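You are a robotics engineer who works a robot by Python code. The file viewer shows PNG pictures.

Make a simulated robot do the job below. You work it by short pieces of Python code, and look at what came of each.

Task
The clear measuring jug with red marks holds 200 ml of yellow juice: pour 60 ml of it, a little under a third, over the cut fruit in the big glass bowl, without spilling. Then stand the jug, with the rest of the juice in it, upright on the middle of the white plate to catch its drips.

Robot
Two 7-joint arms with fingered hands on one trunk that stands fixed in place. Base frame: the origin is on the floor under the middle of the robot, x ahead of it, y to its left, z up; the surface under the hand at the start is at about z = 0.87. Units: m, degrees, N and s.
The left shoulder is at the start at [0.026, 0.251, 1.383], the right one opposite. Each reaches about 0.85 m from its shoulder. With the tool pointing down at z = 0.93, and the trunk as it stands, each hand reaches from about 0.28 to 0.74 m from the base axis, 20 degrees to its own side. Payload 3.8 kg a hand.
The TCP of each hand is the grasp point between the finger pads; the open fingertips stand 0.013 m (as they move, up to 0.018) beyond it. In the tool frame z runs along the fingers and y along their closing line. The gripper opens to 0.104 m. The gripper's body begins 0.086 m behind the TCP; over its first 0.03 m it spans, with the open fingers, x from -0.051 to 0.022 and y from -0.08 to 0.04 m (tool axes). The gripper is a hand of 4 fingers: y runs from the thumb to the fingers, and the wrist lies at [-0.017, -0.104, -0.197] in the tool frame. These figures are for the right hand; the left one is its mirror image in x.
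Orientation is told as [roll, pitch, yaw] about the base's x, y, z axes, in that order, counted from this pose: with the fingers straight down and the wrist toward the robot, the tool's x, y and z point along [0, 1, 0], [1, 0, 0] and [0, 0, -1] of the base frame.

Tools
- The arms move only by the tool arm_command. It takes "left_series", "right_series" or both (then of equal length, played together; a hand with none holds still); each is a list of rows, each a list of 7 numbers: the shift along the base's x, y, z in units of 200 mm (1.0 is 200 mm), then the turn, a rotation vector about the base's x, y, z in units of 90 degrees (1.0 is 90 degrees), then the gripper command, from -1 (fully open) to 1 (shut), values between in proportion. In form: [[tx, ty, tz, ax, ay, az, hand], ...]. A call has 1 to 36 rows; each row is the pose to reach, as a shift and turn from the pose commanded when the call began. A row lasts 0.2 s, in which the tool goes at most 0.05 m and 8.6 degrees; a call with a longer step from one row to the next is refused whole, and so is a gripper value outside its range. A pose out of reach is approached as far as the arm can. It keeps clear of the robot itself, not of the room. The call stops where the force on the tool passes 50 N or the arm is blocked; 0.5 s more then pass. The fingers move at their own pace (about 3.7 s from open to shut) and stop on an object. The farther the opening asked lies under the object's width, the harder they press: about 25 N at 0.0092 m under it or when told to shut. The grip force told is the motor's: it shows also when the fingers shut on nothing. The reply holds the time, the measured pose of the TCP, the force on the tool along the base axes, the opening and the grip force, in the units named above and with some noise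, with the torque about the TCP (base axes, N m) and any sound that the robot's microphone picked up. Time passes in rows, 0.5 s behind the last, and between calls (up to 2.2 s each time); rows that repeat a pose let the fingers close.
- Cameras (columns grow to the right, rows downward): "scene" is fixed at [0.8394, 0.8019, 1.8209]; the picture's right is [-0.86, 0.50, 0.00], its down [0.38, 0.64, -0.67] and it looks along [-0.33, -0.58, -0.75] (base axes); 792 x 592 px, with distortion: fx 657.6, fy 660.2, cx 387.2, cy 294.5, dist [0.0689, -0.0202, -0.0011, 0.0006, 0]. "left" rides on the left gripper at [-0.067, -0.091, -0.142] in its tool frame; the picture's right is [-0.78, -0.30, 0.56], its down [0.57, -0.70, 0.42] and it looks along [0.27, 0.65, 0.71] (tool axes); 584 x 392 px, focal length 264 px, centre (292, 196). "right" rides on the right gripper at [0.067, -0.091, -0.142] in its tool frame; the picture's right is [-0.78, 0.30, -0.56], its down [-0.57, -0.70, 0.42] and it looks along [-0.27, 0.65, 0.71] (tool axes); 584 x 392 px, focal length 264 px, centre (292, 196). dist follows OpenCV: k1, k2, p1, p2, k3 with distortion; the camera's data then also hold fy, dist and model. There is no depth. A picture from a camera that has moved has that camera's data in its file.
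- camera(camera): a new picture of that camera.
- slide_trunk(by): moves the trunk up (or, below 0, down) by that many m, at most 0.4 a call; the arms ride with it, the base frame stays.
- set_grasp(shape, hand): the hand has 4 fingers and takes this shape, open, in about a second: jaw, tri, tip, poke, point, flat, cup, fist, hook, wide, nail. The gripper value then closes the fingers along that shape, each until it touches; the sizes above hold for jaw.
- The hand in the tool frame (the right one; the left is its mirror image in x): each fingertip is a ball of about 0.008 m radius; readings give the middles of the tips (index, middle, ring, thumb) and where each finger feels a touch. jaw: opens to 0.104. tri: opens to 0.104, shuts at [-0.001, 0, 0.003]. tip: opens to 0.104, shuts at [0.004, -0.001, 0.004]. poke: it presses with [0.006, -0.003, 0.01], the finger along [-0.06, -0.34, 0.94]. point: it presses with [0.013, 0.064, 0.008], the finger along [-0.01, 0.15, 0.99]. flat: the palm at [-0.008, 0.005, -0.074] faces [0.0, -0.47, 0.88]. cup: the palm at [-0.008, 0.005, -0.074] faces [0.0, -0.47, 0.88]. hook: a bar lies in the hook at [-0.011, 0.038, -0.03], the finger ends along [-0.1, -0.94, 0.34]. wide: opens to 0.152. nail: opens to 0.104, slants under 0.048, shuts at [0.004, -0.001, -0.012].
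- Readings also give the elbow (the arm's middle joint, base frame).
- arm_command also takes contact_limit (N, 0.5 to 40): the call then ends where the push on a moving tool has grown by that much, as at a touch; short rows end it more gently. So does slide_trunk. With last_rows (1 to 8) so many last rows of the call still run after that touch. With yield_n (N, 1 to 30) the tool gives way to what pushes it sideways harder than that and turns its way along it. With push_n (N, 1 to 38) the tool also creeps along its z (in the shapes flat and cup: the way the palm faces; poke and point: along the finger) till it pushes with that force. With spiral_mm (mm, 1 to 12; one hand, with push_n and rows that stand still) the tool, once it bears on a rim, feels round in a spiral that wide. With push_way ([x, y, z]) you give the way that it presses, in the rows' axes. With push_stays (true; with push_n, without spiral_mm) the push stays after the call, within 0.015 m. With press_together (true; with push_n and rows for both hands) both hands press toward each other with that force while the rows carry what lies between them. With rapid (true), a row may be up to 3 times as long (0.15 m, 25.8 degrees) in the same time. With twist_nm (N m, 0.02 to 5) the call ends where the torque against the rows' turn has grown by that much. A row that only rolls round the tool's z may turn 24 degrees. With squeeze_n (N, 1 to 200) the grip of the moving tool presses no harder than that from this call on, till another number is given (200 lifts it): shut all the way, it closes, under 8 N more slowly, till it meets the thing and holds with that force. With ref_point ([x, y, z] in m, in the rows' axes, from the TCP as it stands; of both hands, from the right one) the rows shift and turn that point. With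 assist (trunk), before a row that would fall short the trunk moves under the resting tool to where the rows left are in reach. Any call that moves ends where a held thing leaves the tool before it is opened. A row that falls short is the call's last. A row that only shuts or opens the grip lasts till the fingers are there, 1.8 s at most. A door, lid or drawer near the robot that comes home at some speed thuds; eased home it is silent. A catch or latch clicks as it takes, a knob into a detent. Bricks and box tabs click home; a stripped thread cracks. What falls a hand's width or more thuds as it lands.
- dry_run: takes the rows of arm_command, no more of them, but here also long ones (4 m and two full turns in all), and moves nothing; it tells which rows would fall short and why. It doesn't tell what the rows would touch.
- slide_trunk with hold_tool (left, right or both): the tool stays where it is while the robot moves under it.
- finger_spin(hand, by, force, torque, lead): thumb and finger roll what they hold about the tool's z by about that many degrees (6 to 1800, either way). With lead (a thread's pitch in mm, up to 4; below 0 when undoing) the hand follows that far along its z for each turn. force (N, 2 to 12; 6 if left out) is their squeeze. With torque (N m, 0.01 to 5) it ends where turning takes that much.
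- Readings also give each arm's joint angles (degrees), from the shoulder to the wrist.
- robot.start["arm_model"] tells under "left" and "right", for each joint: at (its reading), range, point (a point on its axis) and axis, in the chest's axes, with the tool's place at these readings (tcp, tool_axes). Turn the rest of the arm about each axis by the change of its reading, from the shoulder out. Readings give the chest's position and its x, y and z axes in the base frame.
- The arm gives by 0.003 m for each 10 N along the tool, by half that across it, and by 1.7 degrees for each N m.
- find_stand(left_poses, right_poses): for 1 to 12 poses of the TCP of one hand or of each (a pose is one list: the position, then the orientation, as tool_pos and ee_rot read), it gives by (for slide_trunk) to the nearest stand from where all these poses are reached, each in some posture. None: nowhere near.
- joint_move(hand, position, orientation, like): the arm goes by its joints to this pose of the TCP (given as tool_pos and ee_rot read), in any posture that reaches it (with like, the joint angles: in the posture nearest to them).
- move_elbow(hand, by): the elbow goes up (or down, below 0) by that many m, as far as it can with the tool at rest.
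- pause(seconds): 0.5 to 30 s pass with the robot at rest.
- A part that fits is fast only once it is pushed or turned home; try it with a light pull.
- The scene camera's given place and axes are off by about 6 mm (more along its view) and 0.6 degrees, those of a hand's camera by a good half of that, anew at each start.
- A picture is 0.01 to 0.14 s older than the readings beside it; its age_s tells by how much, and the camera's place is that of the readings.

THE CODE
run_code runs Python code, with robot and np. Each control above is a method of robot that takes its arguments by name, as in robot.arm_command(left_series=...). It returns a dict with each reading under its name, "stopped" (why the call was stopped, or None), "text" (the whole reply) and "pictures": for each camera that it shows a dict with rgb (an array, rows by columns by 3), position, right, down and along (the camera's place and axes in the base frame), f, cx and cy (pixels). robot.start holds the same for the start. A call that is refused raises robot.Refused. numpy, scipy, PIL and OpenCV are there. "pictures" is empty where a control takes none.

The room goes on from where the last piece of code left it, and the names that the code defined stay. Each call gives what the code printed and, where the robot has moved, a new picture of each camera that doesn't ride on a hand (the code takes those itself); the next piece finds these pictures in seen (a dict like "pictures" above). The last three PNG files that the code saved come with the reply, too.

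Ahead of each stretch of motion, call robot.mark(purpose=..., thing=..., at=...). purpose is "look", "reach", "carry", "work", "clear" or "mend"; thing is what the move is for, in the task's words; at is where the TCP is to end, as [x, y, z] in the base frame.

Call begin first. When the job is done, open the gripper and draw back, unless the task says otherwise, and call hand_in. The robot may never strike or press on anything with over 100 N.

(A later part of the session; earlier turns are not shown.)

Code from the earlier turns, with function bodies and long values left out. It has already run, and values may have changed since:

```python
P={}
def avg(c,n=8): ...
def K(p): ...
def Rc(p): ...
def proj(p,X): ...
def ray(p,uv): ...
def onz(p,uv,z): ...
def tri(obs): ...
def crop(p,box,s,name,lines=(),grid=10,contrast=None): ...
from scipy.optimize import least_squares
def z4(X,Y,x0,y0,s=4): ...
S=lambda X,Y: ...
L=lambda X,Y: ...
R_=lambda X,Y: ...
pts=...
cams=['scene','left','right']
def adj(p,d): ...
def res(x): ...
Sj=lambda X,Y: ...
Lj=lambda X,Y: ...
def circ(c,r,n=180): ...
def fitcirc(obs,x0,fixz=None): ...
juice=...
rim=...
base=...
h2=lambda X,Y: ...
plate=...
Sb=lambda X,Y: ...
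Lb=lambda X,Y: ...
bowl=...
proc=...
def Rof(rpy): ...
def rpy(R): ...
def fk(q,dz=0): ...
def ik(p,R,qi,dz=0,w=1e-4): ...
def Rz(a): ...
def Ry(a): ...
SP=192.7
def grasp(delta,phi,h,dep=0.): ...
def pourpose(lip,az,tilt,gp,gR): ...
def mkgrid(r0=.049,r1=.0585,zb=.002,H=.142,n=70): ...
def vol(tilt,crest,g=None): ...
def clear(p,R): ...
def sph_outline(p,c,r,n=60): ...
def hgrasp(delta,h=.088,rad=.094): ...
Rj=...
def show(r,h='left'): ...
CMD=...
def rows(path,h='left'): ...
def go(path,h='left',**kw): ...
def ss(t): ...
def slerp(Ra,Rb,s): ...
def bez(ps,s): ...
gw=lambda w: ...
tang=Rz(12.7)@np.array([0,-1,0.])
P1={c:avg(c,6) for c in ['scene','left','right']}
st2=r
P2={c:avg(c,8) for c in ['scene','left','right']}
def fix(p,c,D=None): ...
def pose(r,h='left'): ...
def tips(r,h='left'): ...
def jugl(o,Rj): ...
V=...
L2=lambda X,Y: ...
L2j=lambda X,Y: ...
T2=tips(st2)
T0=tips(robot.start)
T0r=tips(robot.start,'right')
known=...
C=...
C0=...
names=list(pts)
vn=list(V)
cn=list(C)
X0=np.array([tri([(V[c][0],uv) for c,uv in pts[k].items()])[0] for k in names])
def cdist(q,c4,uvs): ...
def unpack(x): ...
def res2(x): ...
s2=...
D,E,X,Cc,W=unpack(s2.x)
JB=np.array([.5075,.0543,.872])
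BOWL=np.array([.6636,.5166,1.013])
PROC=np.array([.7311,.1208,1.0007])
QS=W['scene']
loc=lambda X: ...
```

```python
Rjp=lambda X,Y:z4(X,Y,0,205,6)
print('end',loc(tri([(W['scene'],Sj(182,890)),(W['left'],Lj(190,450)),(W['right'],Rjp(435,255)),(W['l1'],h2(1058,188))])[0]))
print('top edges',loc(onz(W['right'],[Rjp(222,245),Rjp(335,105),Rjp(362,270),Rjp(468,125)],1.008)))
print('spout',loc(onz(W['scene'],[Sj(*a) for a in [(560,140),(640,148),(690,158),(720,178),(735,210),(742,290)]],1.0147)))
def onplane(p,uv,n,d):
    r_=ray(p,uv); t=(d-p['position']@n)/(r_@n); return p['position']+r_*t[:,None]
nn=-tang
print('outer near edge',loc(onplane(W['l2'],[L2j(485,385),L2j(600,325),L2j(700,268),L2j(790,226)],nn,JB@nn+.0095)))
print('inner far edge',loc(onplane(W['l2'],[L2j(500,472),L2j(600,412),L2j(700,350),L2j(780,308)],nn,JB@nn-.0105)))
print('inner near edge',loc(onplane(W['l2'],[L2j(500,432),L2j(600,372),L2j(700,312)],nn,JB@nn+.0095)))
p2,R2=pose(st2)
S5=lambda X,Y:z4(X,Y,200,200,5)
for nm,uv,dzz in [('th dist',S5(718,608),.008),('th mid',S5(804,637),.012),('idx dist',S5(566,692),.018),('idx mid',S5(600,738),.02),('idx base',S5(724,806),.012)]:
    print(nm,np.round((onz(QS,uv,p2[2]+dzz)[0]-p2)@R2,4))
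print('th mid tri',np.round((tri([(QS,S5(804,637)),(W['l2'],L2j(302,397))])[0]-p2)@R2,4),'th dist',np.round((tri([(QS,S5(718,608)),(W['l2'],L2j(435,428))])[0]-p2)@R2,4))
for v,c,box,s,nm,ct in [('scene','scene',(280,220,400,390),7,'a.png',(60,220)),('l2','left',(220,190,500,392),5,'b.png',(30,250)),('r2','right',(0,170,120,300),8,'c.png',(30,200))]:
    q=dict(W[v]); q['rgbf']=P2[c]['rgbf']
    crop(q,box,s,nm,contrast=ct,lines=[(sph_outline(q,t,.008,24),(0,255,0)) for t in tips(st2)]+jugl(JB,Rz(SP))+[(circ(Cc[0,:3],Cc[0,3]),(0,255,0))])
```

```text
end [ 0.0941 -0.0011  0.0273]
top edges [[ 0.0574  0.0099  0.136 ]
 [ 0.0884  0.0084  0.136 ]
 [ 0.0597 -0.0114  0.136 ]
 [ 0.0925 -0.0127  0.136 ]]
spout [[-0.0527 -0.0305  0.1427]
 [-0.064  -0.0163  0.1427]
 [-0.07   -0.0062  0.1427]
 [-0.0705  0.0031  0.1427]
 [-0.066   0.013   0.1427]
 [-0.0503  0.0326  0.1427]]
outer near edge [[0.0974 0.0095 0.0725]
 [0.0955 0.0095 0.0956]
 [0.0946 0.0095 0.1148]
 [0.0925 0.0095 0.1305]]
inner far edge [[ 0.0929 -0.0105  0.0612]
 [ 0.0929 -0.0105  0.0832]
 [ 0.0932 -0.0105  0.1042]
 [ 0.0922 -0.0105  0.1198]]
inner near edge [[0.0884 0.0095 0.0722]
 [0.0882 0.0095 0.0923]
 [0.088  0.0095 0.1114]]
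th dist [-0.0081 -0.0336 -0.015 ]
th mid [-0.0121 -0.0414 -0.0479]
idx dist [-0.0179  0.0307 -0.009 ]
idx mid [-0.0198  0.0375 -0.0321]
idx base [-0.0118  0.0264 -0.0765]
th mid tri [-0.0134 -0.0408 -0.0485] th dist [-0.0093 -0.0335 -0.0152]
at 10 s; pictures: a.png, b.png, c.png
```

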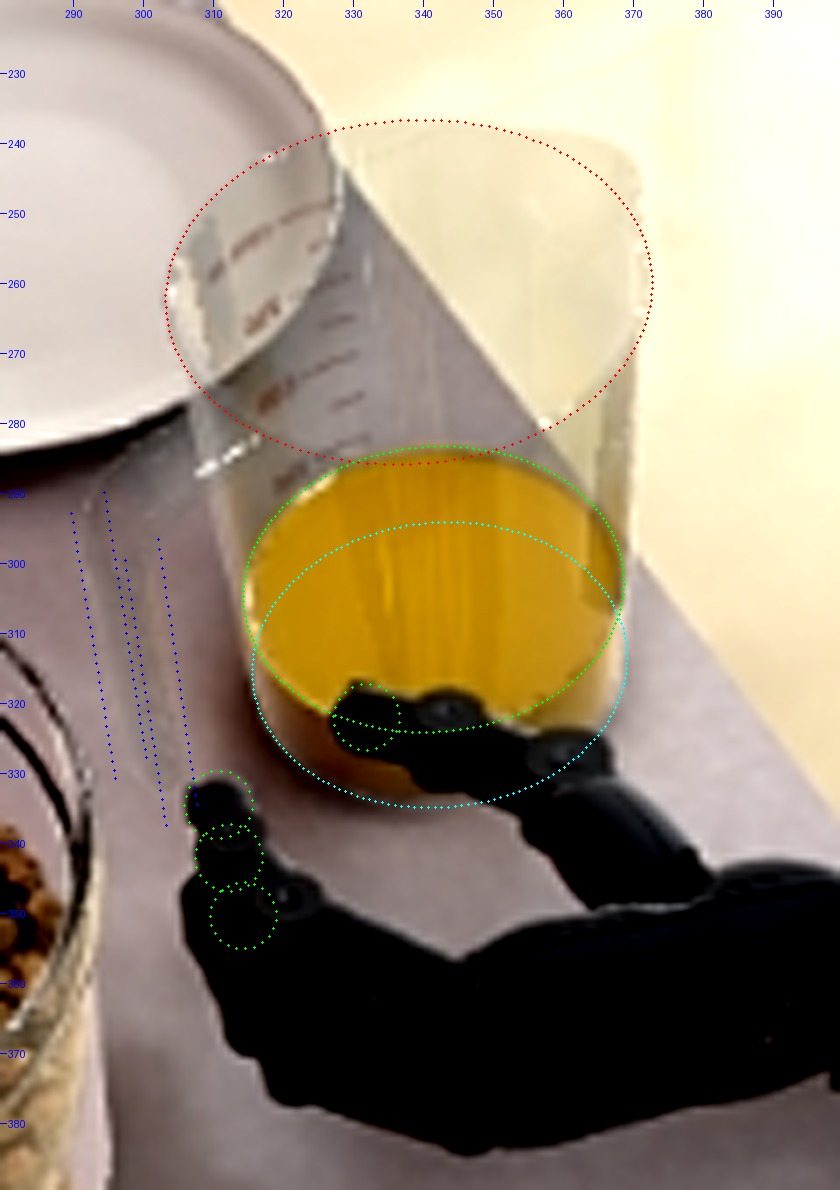

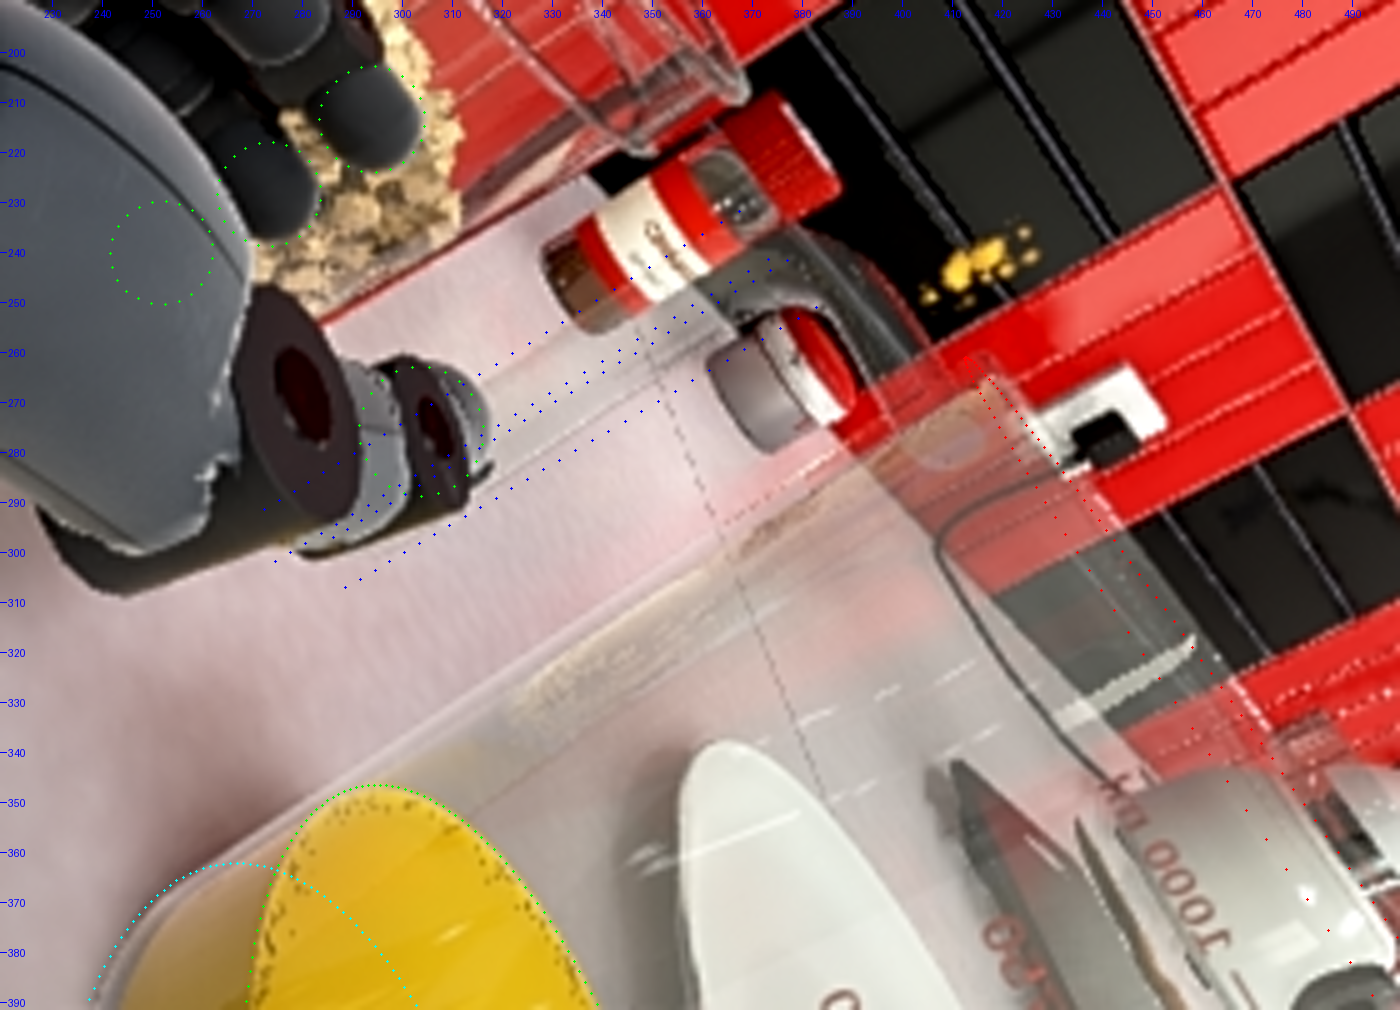

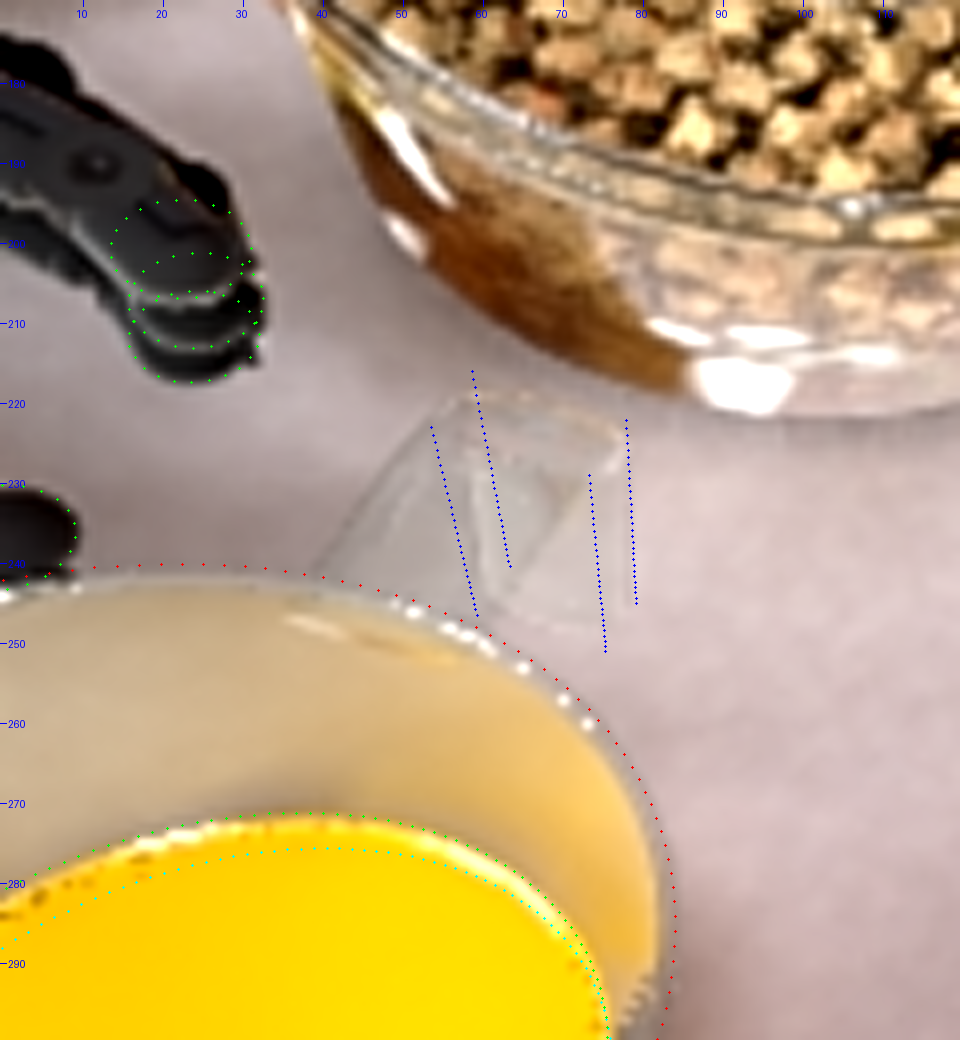

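```python
def axdist(p,uv,c):
    d=ray(p,uv); o=p['position']; out=[]
    for di in d:
        t=((c[:2]-o[:2])@di[:2])/(di[:2]@di[:2]); x=o+t*di; out.append((round(float(np.linalg.norm(x[:2]-c[:2])),4),round(float(x[2]),3),round(float(np.degrees(np.arctan2(*(x[:2]-c[:2])[::-1]))))))
    return out
print('proc l2',axdist(W['l2'],[L2j(325,323),L2j(460,243),L2j(590,170),L2j(655,150),L2j(750,95)],PROC))
print('proc l1',axdist(W['l1'],[h2(1000,150),h2(1005,70)],PROC))
print('proc scene',axdist(W['scene'],[S5(482,920),S5(468,780),S(690,745),S(655,680)],PROC))
print('jug l2',axdist(W['l2'],[L2j(200,868),L2j(330,778),L2j(500,668),L2j(700,540),L2j(830,452)],JB))
print('proc bottom',np.round(np.linalg.norm(onz(W['right'],[R_(420,893),R_(540,865),R_(300,873),R_(220,820)],.875)[:,:2]-PROC[:2],axis=1),4))
for nm,uv,dzz in [('mid dist outer',S5(529,745),-.011),('mid bulge',S5(563,840),-.011),('ring bulge',S5(593,878),-.032)]:
    print(nm,np.round((onz(QS,uv,p2[2]+dzz)[0]-p2)@R2,4))
for nm,uv,dzz in [('mid dist outer',z4(208,168,0,170,8),-.011),('mid bulge',z4(35,36,0,170,8),-.011)]:
    print(nm,np.round((onz(W['r2'],uv,p2[2]+dzz)[0]-p2)@R2,4))
def hand2d(w):
    d=(.0312-w)/2
    th=[(-.0244+d,.003,.008),(-.0335+.8*d,-.015,.0085),(-.037+.6*d,-.031,.009),(-.041+.42*d,-.048,.0115)]
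    fi=[(.023-d,.004,.008),(.034-.85*d,-.009,.008),(.044-.55*d,-.031,.009)]
    return th,fi
for w in [.02,.016,.006]:
  for delta in [0,4,8,12]:
    for rad in [.094,.096]:
        R=Rof([-90,0,12.1+delta]); p=JB+Rz(12.1)@np.array([rad,0,.08])-R[:,2]*.003
        th,fi=hand2d(w)
        a=[np.linalg.norm((p+R@[0,y,z]-JB)[:2])-r_-.0555 for y,z,r_ in th]; b=[np.linalg.norm((p+R@[0,y,z]-PROC)[:2])-r_ for y,z,r_ in fi]
        print(w,delta,rad,np.round(a,4),np.round(b,4))
```

```text
proc l2 [(0.0871, 0.892, -130), (0.0891, 0.931, -130), (0.0916, 0.966, -130), (0.0958, 0.981, -131), (0.0971, 1.005, -131)]
proc l1 [(0.0866, 0.875, -130), (0.0889, 0.949, -130)]
proc scene [(0.0869, 0.861, 163), (0.0905, 0.941, 163), (0.0876, 0.889, -2), (0.0907, 0.939, -2)]
jug l2 [(0.0506, 0.876, 33), (0.0528, 0.903, 34), (0.0547, 0.936, 34), (0.0565, 0.971, 35), (0.0581, 0.993, 35)]
proc bottom [0.0876 0.0879 0.0876 0.0861]
mid dist outer [0.0111 0.04   0.0026]
mid bulge [ 0.0113  0.0594 -0.034 ]
ring bulge [ 0.0323  0.0541 -0.0401]
mid dist outer [ 0.0112  0.0457 -0.005 ]
mid bulge [ 0.0113  0.0605 -0.0346]
0.02 0 0.094 [0.0117 0.0034 0.0048 0.0083] [0.1147 0.1015 0.0899]
0.02 0 0.096 [0.0137 0.0054 0.0065 0.0097] [0.1127 0.0995 0.088 ]
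0.02 4 0.094 [0.0118 0.0018 0.0016 0.0038] [0.1145 0.1023 0.0928]
0.02 4 0.096 [0.0138 0.0037 0.0034 0.0053] [0.1125 0.1003 0.0909]
0.02 8 0.094 [ 0.0119  0.0003 -0.0015 -0.0007] [0.1144 0.1033 0.0959]
0.02 8 0.096 [0.0139 0.0022 0.0003 0.0008] [0.1124 0.1013 0.094 ]
0.02 12 0.094 [ 0.0122 -0.0011 -0.0044 -0.0051] [0.1143 0.1045 0.0992]
0.02 12 0.096 [ 0.0142  0.0009 -0.0026 -0.0036] [0.1123 0.1025 0.0973]
0.016 0 0.094 [0.0137 0.005  0.0058 0.0089] [0.1167 0.1032 0.091 ]
0.016 0 0.096 [0.0157 0.0069 0.0076 0.0104] [0.1147 0.1012 0.089 ]
0.016 4 0.094 [0.0137 0.0033 0.0027 0.0045] [0.1165 0.104  0.0939]
0.016 4 0.096 [0.0157 0.0053 0.0045 0.006 ] [0.1145 0.102  0.0919]
0.016 8 0.094 [ 0.0139  0.0018 -0.0003  0.    ] [0.1164 0.105  0.097 ]
0.016 8 0.096 [0.0159 0.0038 0.0014 0.0015] [0.1144 0.103  0.095 ]
0.016 12 0.094 [ 0.0141  0.0005 -0.0033 -0.0044] [0.1163 0.1061 0.1002]
0.016 12 0.096 [ 0.0161  0.0025 -0.0015 -0.0029] [0.1143 0.1041 0.0983]
0.006 0 0.094 [0.0187 0.0088 0.0085 0.0105] [0.1216 0.1074 0.0937]
0.006 0 0.096 [0.0207 0.0108 0.0102 0.012 ] [0.1196 0.1054 0.0918]
0.006 4 0.094 [0.0187 0.0073 0.0054 0.0061] [0.1214 0.1083 0.0966]
0.006 4 0.096 [0.0207 0.0092 0.0072 0.0076] [0.1195 0.1063 0.0946]
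0.006 8 0.094 [0.0188 0.0058 0.0025 0.0018] [0.1214 0.1092 0.0996]
0.006 8 0.096 [0.0208 0.0078 0.0043 0.0033] [0.1194 0.1072 0.0976]
0.006 12 0.094 [ 0.019   0.0045 -0.0003 -0.0026] [0.1213 0.1103 0.1027]
0.006 12 0.096 [ 0.021   0.0065  0.0015 -0.001 ] [0.1193 0.1083 0.1008]
at 10 s; pictures: none, as the robot has not moved
```

```python
HA=12.1; SP=180+HA; tang=Rz(HA)@np.array([0,-1,0.]); radial=Rz(HA)@np.array([1,0,0.])
def hand2d(w):
    d=(.0312-w)/2
    th=[(-.0244+d,.003,.008),(-.0335+.8*d,-.015,.0083),(-.037+.6*d,-.031,.0085),(-.041+.42*d,-.048,.011)]
    fi=[(.023-d,.004,.008),(.037-.85*d,-.009,.008),(.051-.55*d,-.034,.009)]
    return th,fi
def gaps(p,R,w):
    th,fi=hand2d(w)
    return round(min(np.linalg.norm((p+R@[0,y,z]-JB)[:2])-r_-.055 for y,z,r_ in th),4),round(min(np.linalg.norm((p+R@[0,y,z]-PROC)[:2])-r_-.0895 for y,z,r_ in fi),4)
Rg=Rof([-90,0,HA+7]); pg=JB+Rz(HA)@np.array([.0937,0,.073])-Rg[:,2]*.003
pmid=pg-tang*.022
print(pg,gaps(pg,Rg,.018),gaps(pg,Rg,.012),gaps(pmid,Rg,.018))
p0,Ra=CMD['left']; n=7
path=[(bez([p0,p0+tang*.02+[0,0,-.005],pmid],ss(i/n)),slerp(Ra,Rg,ss(i/n)),gw(.018)) for i in range(1,n+1)]
print([gaps(p,R,.02) for p,R,g in path])
robot.mark(purpose='reach',thing='measuring jug',at=list(map(float,pg)))
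r=go(path); st3=r
P3={c:fix(avg(c,8),c) for c in ['scene','left','right']}
for c,box,s,nm,ct in [('scene',(270,270,380,380),8,'a.png',(0,220)),('left',(220,170,500,392),5,'b.png',(0,250)),('right',(0,170,120,300),8,'c.png',(20,190))]:
    crop(P3[c],box,s,nm,contrast=ct)
```

```text
[0.59813664 0.07677611 0.945     ] (np.float64(0.0006), np.float64(0.0009)) (np.float64(0.0023), np.float64(0.0024)) (np.float64(0.0099), np.float64(0.0084))
[(np.float64(0.0293), np.float64(0.0266)), (np.float64(0.0259), np.float64(0.0242)), (np.float64(0.0219), np.float64(0.021)), (np.float64(0.017), np.float64(0.0164)), (np.float64(0.0127), np.float64(0.0121)), (np.float64(0.0101), np.float64(0.0091)), (np.float64(0.0092), np.float64(0.008))]
t 11.9 stopped None {'tool_pos': [0.5938, 0.099, 0.9453], 'ee_rot': [-90.0, -0.2, 19.3], 'contact_force': [-0.2, 0.3, -1.1], 'ft_torque': [0.02, -0.01, -0.01], 'width': 0.018, 'finger_force': 0.0, 'shape': 'jaw', 'fingertips': [[-0.0084, 0.0162, 0.0039], [0.0119, 0.0166, 0.004], [0.031, 0.0171, 0.0001], [0.0, -0.0167, 0.0031]], 'joint angles': [14.7, 11.9, -12.5, 93.5, 78.2, -22.9, 27.3], 'elbow': [0.1329, 0.3113, 0.9033]}
["left joints allow a turn about the tool's z of: [0.0, 0.0]", 'trunk travel left (down, up): [-0.364, 0.393]', 'chest position: [0.0347, -0.0004, 1.2129]']
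cmd [0.5935 0.0983 0.945 ] [-90.    0.   19.1]
at 12 s; pictures: scene, a.png, b.png, c.png
```

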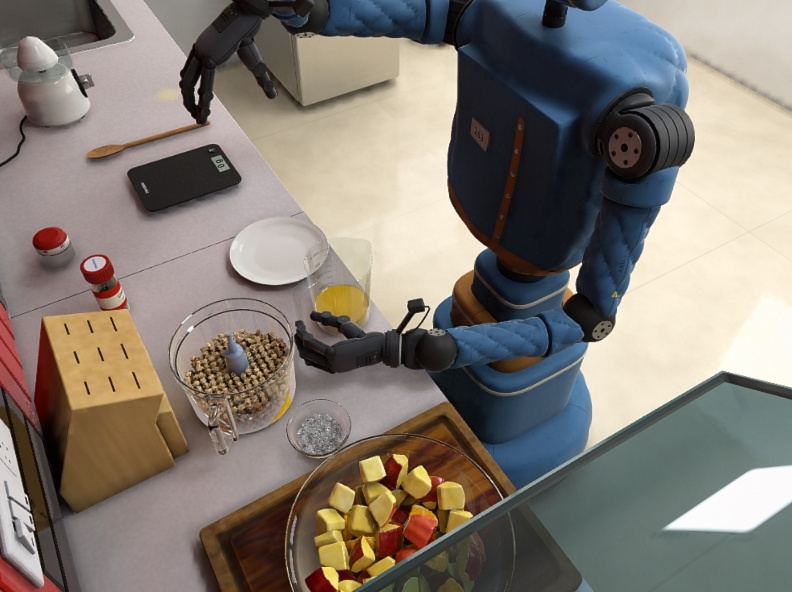

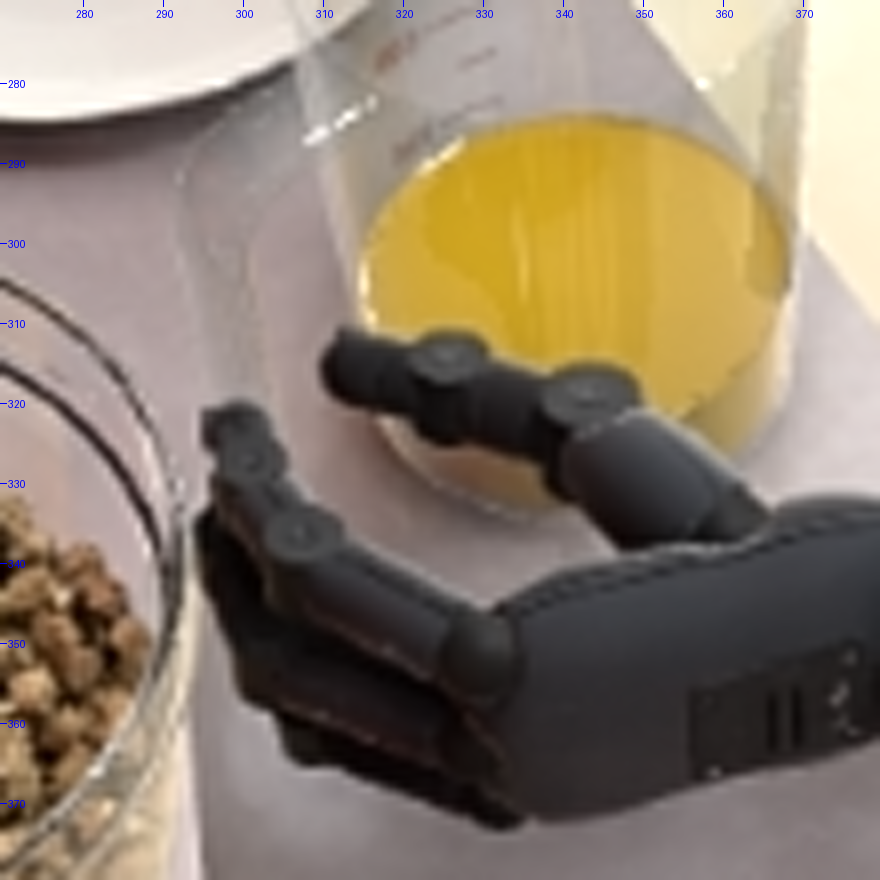

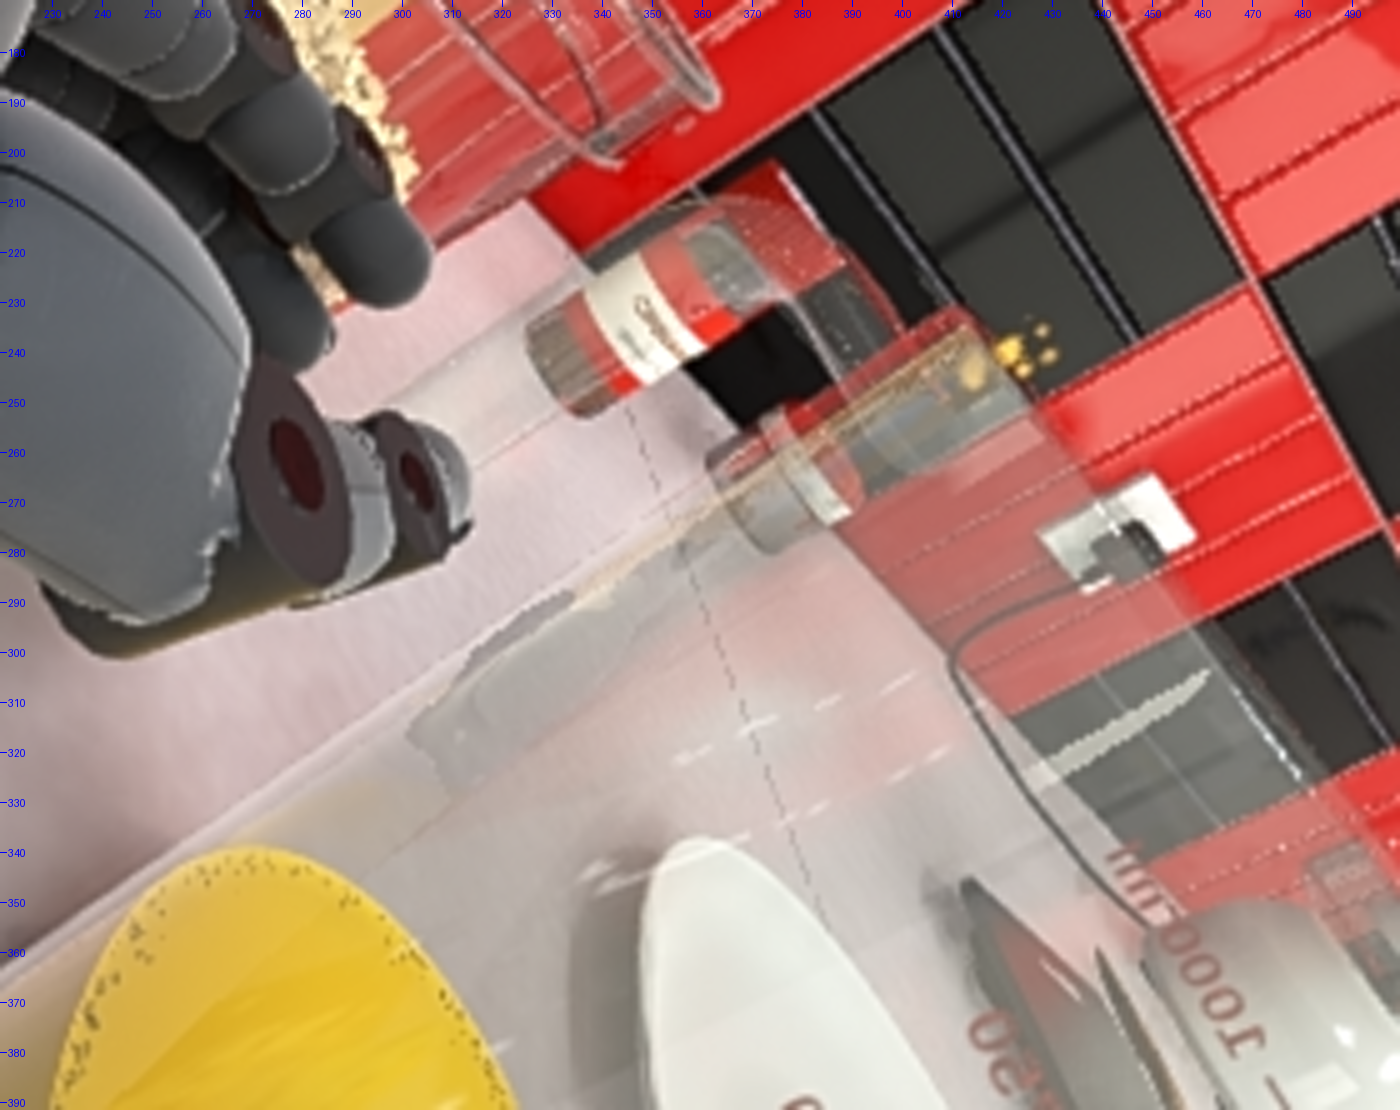

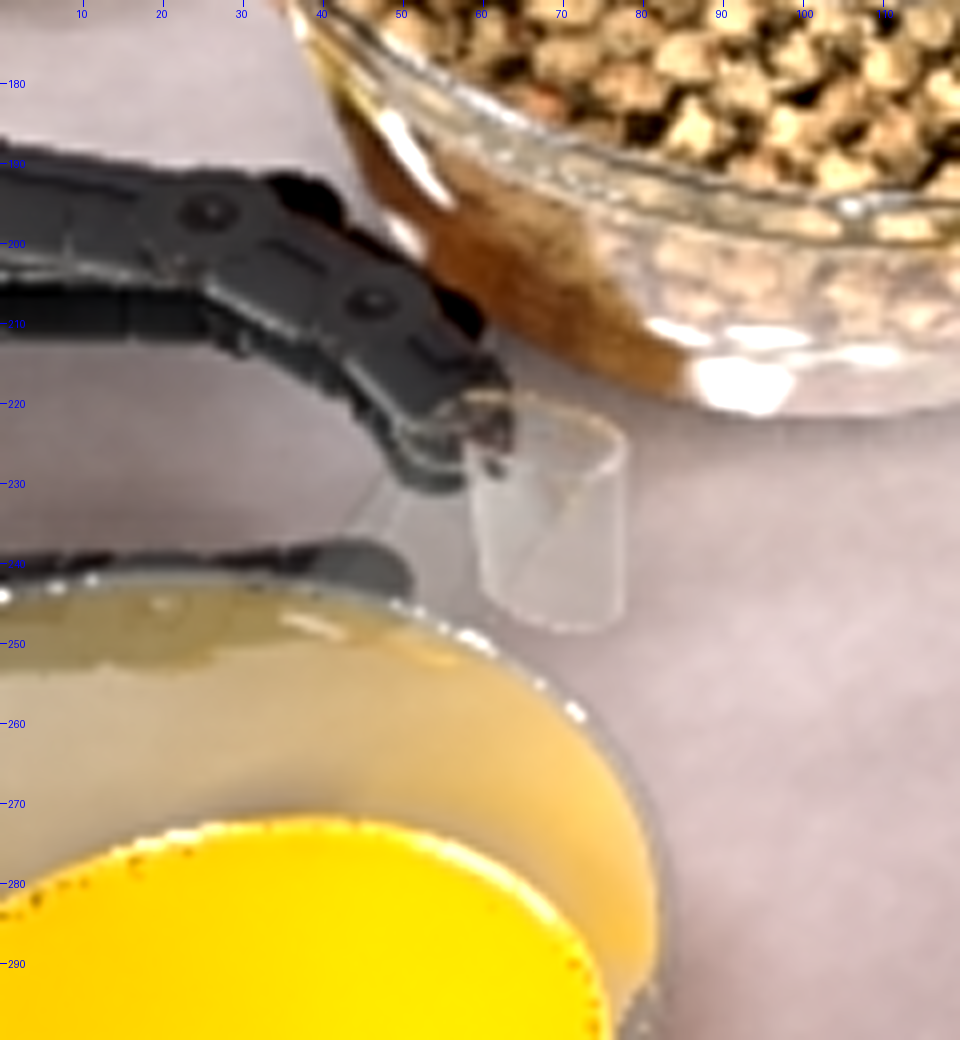

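```python
L3=lambda X,Y:z4(X,Y,220,170,5); R3=lambda X,Y:z4(X,Y,0,170,8); S3=lambda X,Y:z4(X,Y,270,270,8)
sil=[(W['l2'],[L2j(485,385),L2j(600,325),L2j(500,472),L2j(600,412)]),
(P3['left'],[L3(400,392),L3(500,322),L3(580,265),L3(480,463),L3(560,420),L3(690,358)]),
(P3['right'],[R3(470,470),R3(480,560),R3(627,480),R3(627,590)]),
(P3['scene'],[S3(187,290),S3(205,375),S3(250,260),S3(265,370)])]
def hres(x):
    out=[]
    for p,uvs in sil:
        o=(p['position']-JB)@Rz(HA)
        for d in ray(p,uvs)@Rz(HA):
            t=((x[:2]-o[:2])@d[:2])/(d[:2]@d[:2]); h=o[2]+t*d[2]
            n=np.array([d[1],-d[0]]); n/=np.linalg.norm(n)
            c=x[:2]+[x[4]*(h-.073),0]
            out.append(abs((c-o[:2])@n)-np.hypot(x[2]*n[0],x[3]*n[1]))
    return np.array(out)*1000
s=least_squares(hres,[.094,0,.004,.01,0]); print(np.round(s.x,4),np.round(s.fun,1))
print('tips local',np.round((tips(st3)-JB)@Rz(HA),4))
for c in cams: print(c,np.round(proj(P3[c],tips(st3)[[0,3]]),1).tolist())
print('seen',S3(237,430),S3(355,365),L3(380,258),L3(408,485),R3(443,400),R3(350,582))
```

```text
[ 0.0949  0.0007  0.0043  0.0118 -0.0055] [-0.1 -1.6 -0.2 -0.3  0.5  1.   1.5 -0.7  0.2  2.5 -1.1  0.3  0.2 -0.8
  0.2 -0.8 -0.3 -0.4]
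tips local [[0.1103 0.0238 0.0818]
 [0.1108 0.0237 0.0615]
 [0.1108 0.0277 0.0424]
 [0.0776 0.0204 0.0732]]
scene [[299.1, 323.7], [313.5, 315.9]]
left [[295.9, 221.4], [300.3, 265.1]]
right [[55.6, 217.2], [43.1, 241.5]]
seen (299.1875, 323.3125) (313.9375, 315.1875) (295.6, 221.2) (301.2, 266.6) (54.9375, 219.5625) (43.3125, 242.3125)
at 12 s; pictures: none, as the robot has not moved
```

```python
p0,Ra=CMD['left']; pg=p0+tang*.023; n=5
robot.mark(purpose='reach',thing='measuring jug',at=list(map(float,pg)))
path=[(p0+(pg-p0)*s_,Ra,gw(w)) for s_,w in zip([.2,.45,.7,.9,1],[.018,.018,.018,.014,.014])]
r=go(path,contact_limit=4)
if r['stopped'] is None:
    r=go([(pg,Ra,1.0)]*2)
st4=r
P4={c:fix(avg(c,8),c) for c in ['scene','left','right']}
for c,box,s,nm,ct in [('scene',(270,220,380,380),7,'a.png',(0,240)),('left',(180,150,500,392),4,'b.png',(0,250)),('right',(0,170,120,392),5,'c.png',(20,190))]:
    crop(P4[c],box,s,nm,contrast=ct)
```

```text
t 13.5 stopped None {'tool_pos': [0.5975, 0.0746, 0.945], 'ee_rot': [-90.0, -0.2, 19.3], 'contact_force': [0.5, -0.3, 0.5], 'ft_torque': [0.03, 0.01, 0.0], 'width': 0.0138, 'finger_force': 0.0, 'shape': 'jaw', 'fingertips': [[-0.0085, 0.0152, 0.0052], [0.0115, 0.0134, 0.004], [0.0302, 0.0141, 0.0], [-0.0003, -0.0133, 0.0022]], 'touch': [[-0.0079, 0.0085, 0.0023], None, None, None], 'joint angles': [16.6, 11.8, -17.1, 92.1, 74.8, -18.9, 31.2], 'elbow': [0.147, 0.3071, 0.9059]}
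["left joints allow a turn about the tool's z of: [0.0, 0.0]", 'trunk travel left (down, up): [-0.364, 0.393]', 'chest position: [0.0348, -0.0005, 1.2134]']
cmd [0.5983 0.0758 0.945 ] [-90.    0.   19.1]
t 14.6 stopped None {'tool_pos': [0.5971, 0.0743, 0.9451], 'ee_rot': [-89.9, -0.3, 19.4], 'contact_force': [0.6, -0.8, -0.2], 'mean force': [0.62, 0.16, 0.19], 'ft_torque': [0.08, -0.1, 0.03], 'width': 0.0046, 'finger_force': 24.9, 'shape': 'jaw', 'fingertips': [[-0.0091, 0.0112, 0.0032], [0.0116, 0.0111, 0.0038], [0.0302, 0.0109, 0.0001], [0.0, -0.0095, 0.0032]], 'touch': [[-0.0088, 0.007, 0.0017], [0.011, 0.0065, 0.0033], [0.03, 0.0049, 0.0001], [0.0017, -0.0041, 0.003]], 'joint angles': [16.6, 11.9, -17.1, 92.1, 75.0, -18.8, 30.9], 'elbow': [0.147, 0.3071, 0.9059]}
["left joints allow a turn about the tool's z of: [0.0, 0.0]", 'trunk travel left (down, up): [-0.364, 0.393]', 'chest position: [0.0346, -0.0006, 1.2134]']
cmd [0.5983 0.0758 0.945 ] [-90.    0.   19.1]
at 15 s; pictures: scene, a.png, b.png, c.png
```

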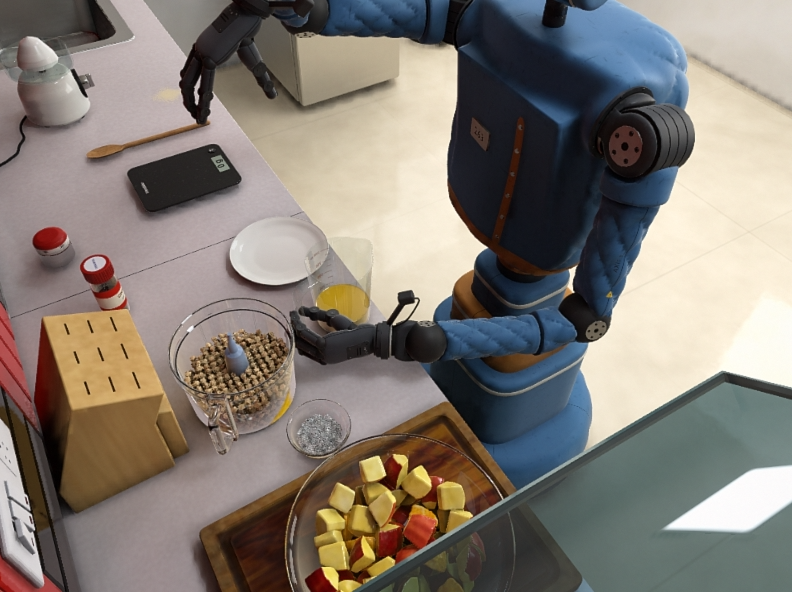

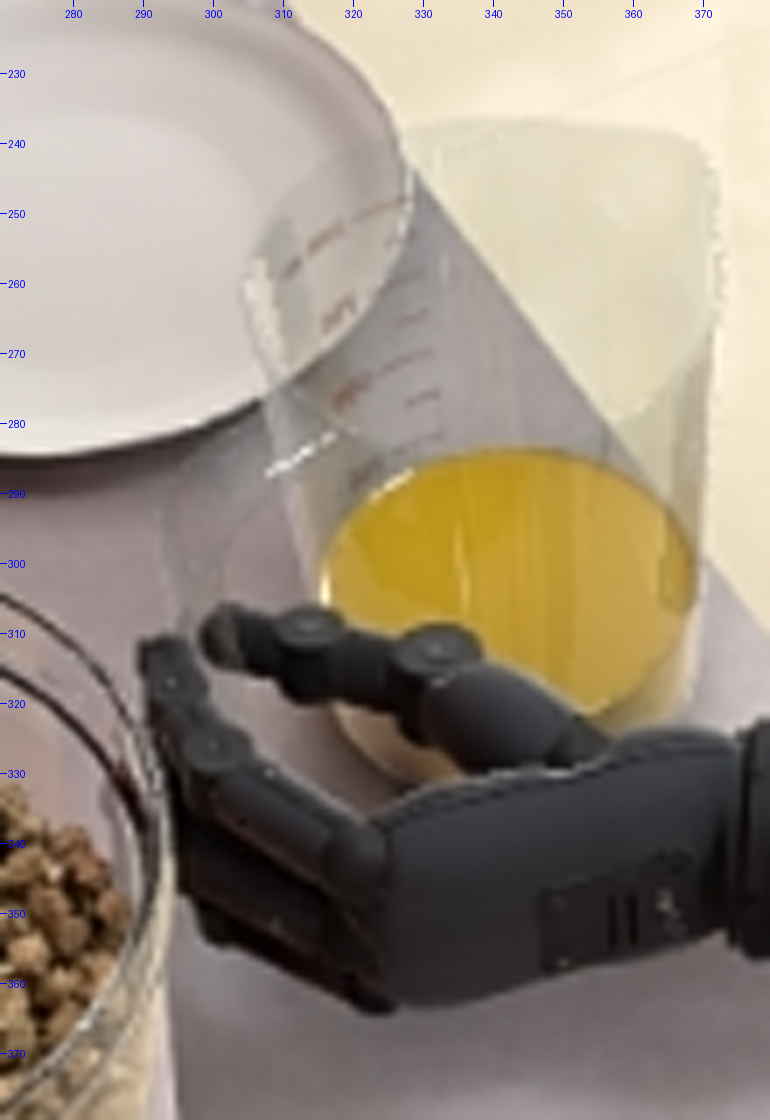

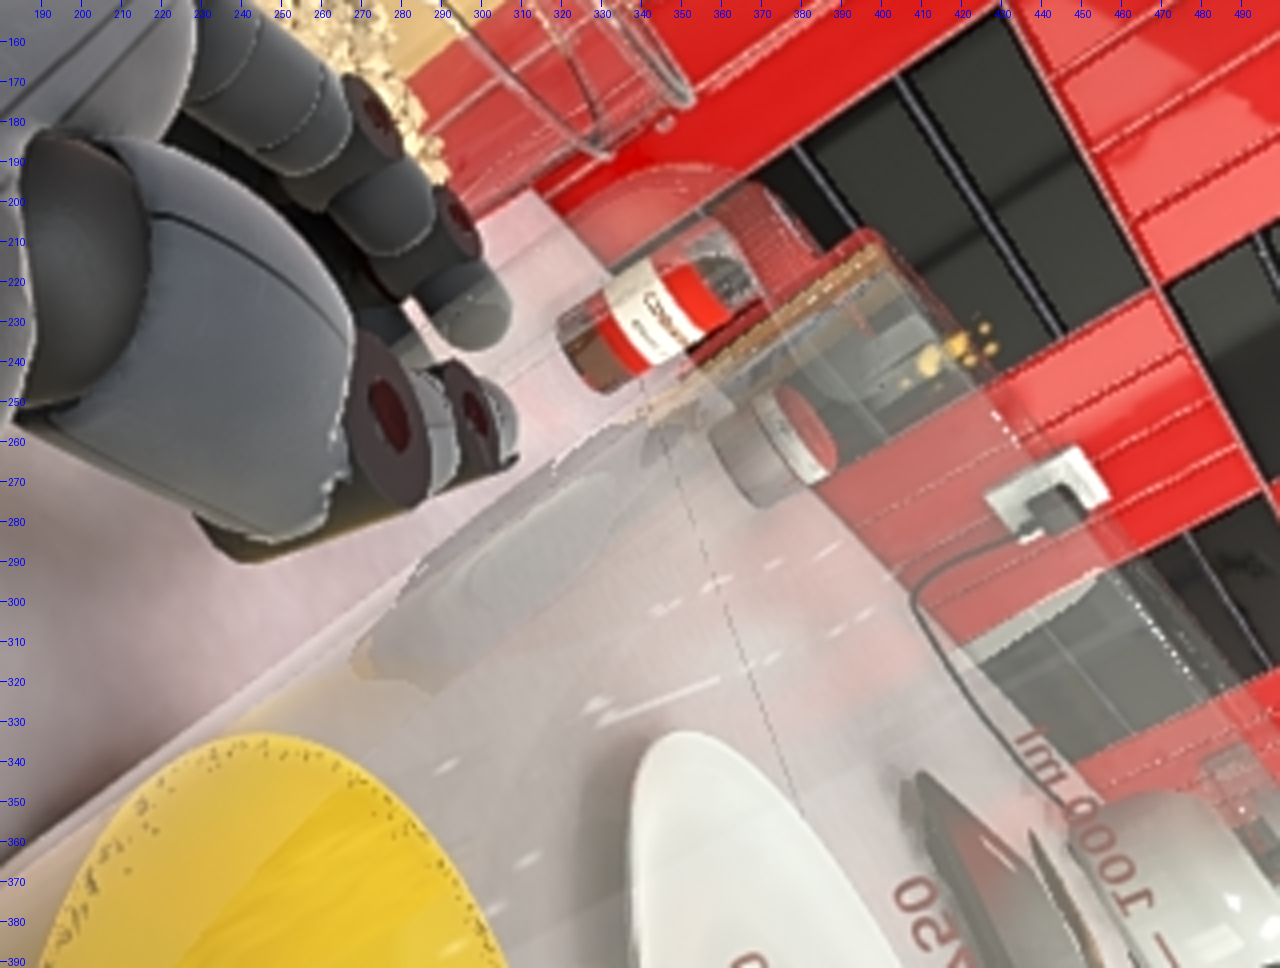

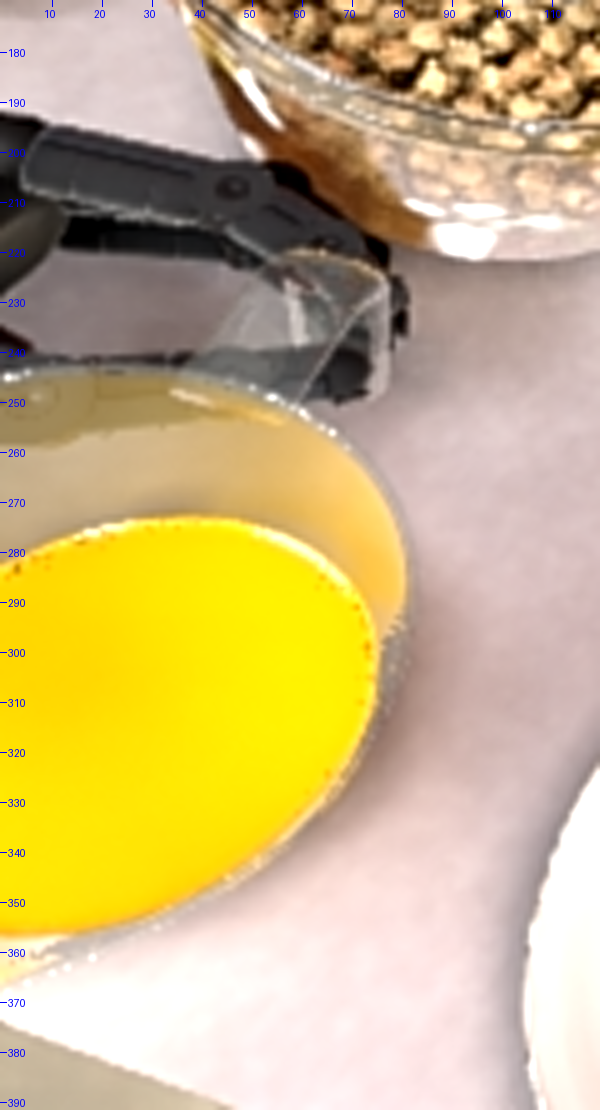

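```python
p0,Ra=CMD['left']; pl_=p0+[0,0,.035]-radial*.014; n=7
robot.mark(purpose='carry',thing='measuring jug',at=list(map(float,pl_)))
path=[(bez([p0,p0+[0,0,.012]-radial*.002,pl_],ss(i/n)),Ra,1.0) for i in range(1,n+1)]
r=go(path); st5=r
P5={c:fix(avg(c,8),c) for c in ['scene','left','right']}
for c,box,s,nm,ct in [('scene',(270,200,400,380),6,'a.png',(0,240)),('left',(160,150,520,392),4,'b.png',(0,250)),('right',(0,170,120,392),5,'c.png',(20,190))]:
    crop(P5[c],box,s,nm,contrast=ct)
```

```text
t 16.3 stopped None {'tool_pos': [0.5841, 0.0733, 0.9811], 'ee_rot': [-89.8, -0.3, 19.4], 'contact_force': [-0.3, -0.2, -3.2], 'ft_torque': [0.07, -0.29, -0.05], 'width': 0.0045, 'finger_force': 24.9, 'shape': 'jaw', 'fingertips': [[-0.0079, 0.0095, 0.0028], [0.0116, 0.0111, 0.0038], [0.0312, 0.0139, 0.0005], [0.0024, -0.0105, 0.0035]], 'touch': [[-0.0065, 0.0037, 0.0014], [0.0123, 0.0063, 0.0027], [0.0311, 0.009, 0.0017], [0.0024, -0.0048, 0.0017]], 'joint angles': [15.4, 12.5, -16.5, 100.8, 57.1, -22.2, 50.2], 'elbow': [0.1374, 0.3115, 0.9041]}
["left joints allow a turn about the tool's z of: [10.0, -160.0]", 'trunk travel left (down, up): [-0.364, 0.393]', 'chest position: [0.0349, -0.0005, 1.2131]']
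cmd [0.5847 0.0729 0.98  ] [-90.    0.   19.1]
at 16 s; pictures: scene, a.png, b.png, c.png
```

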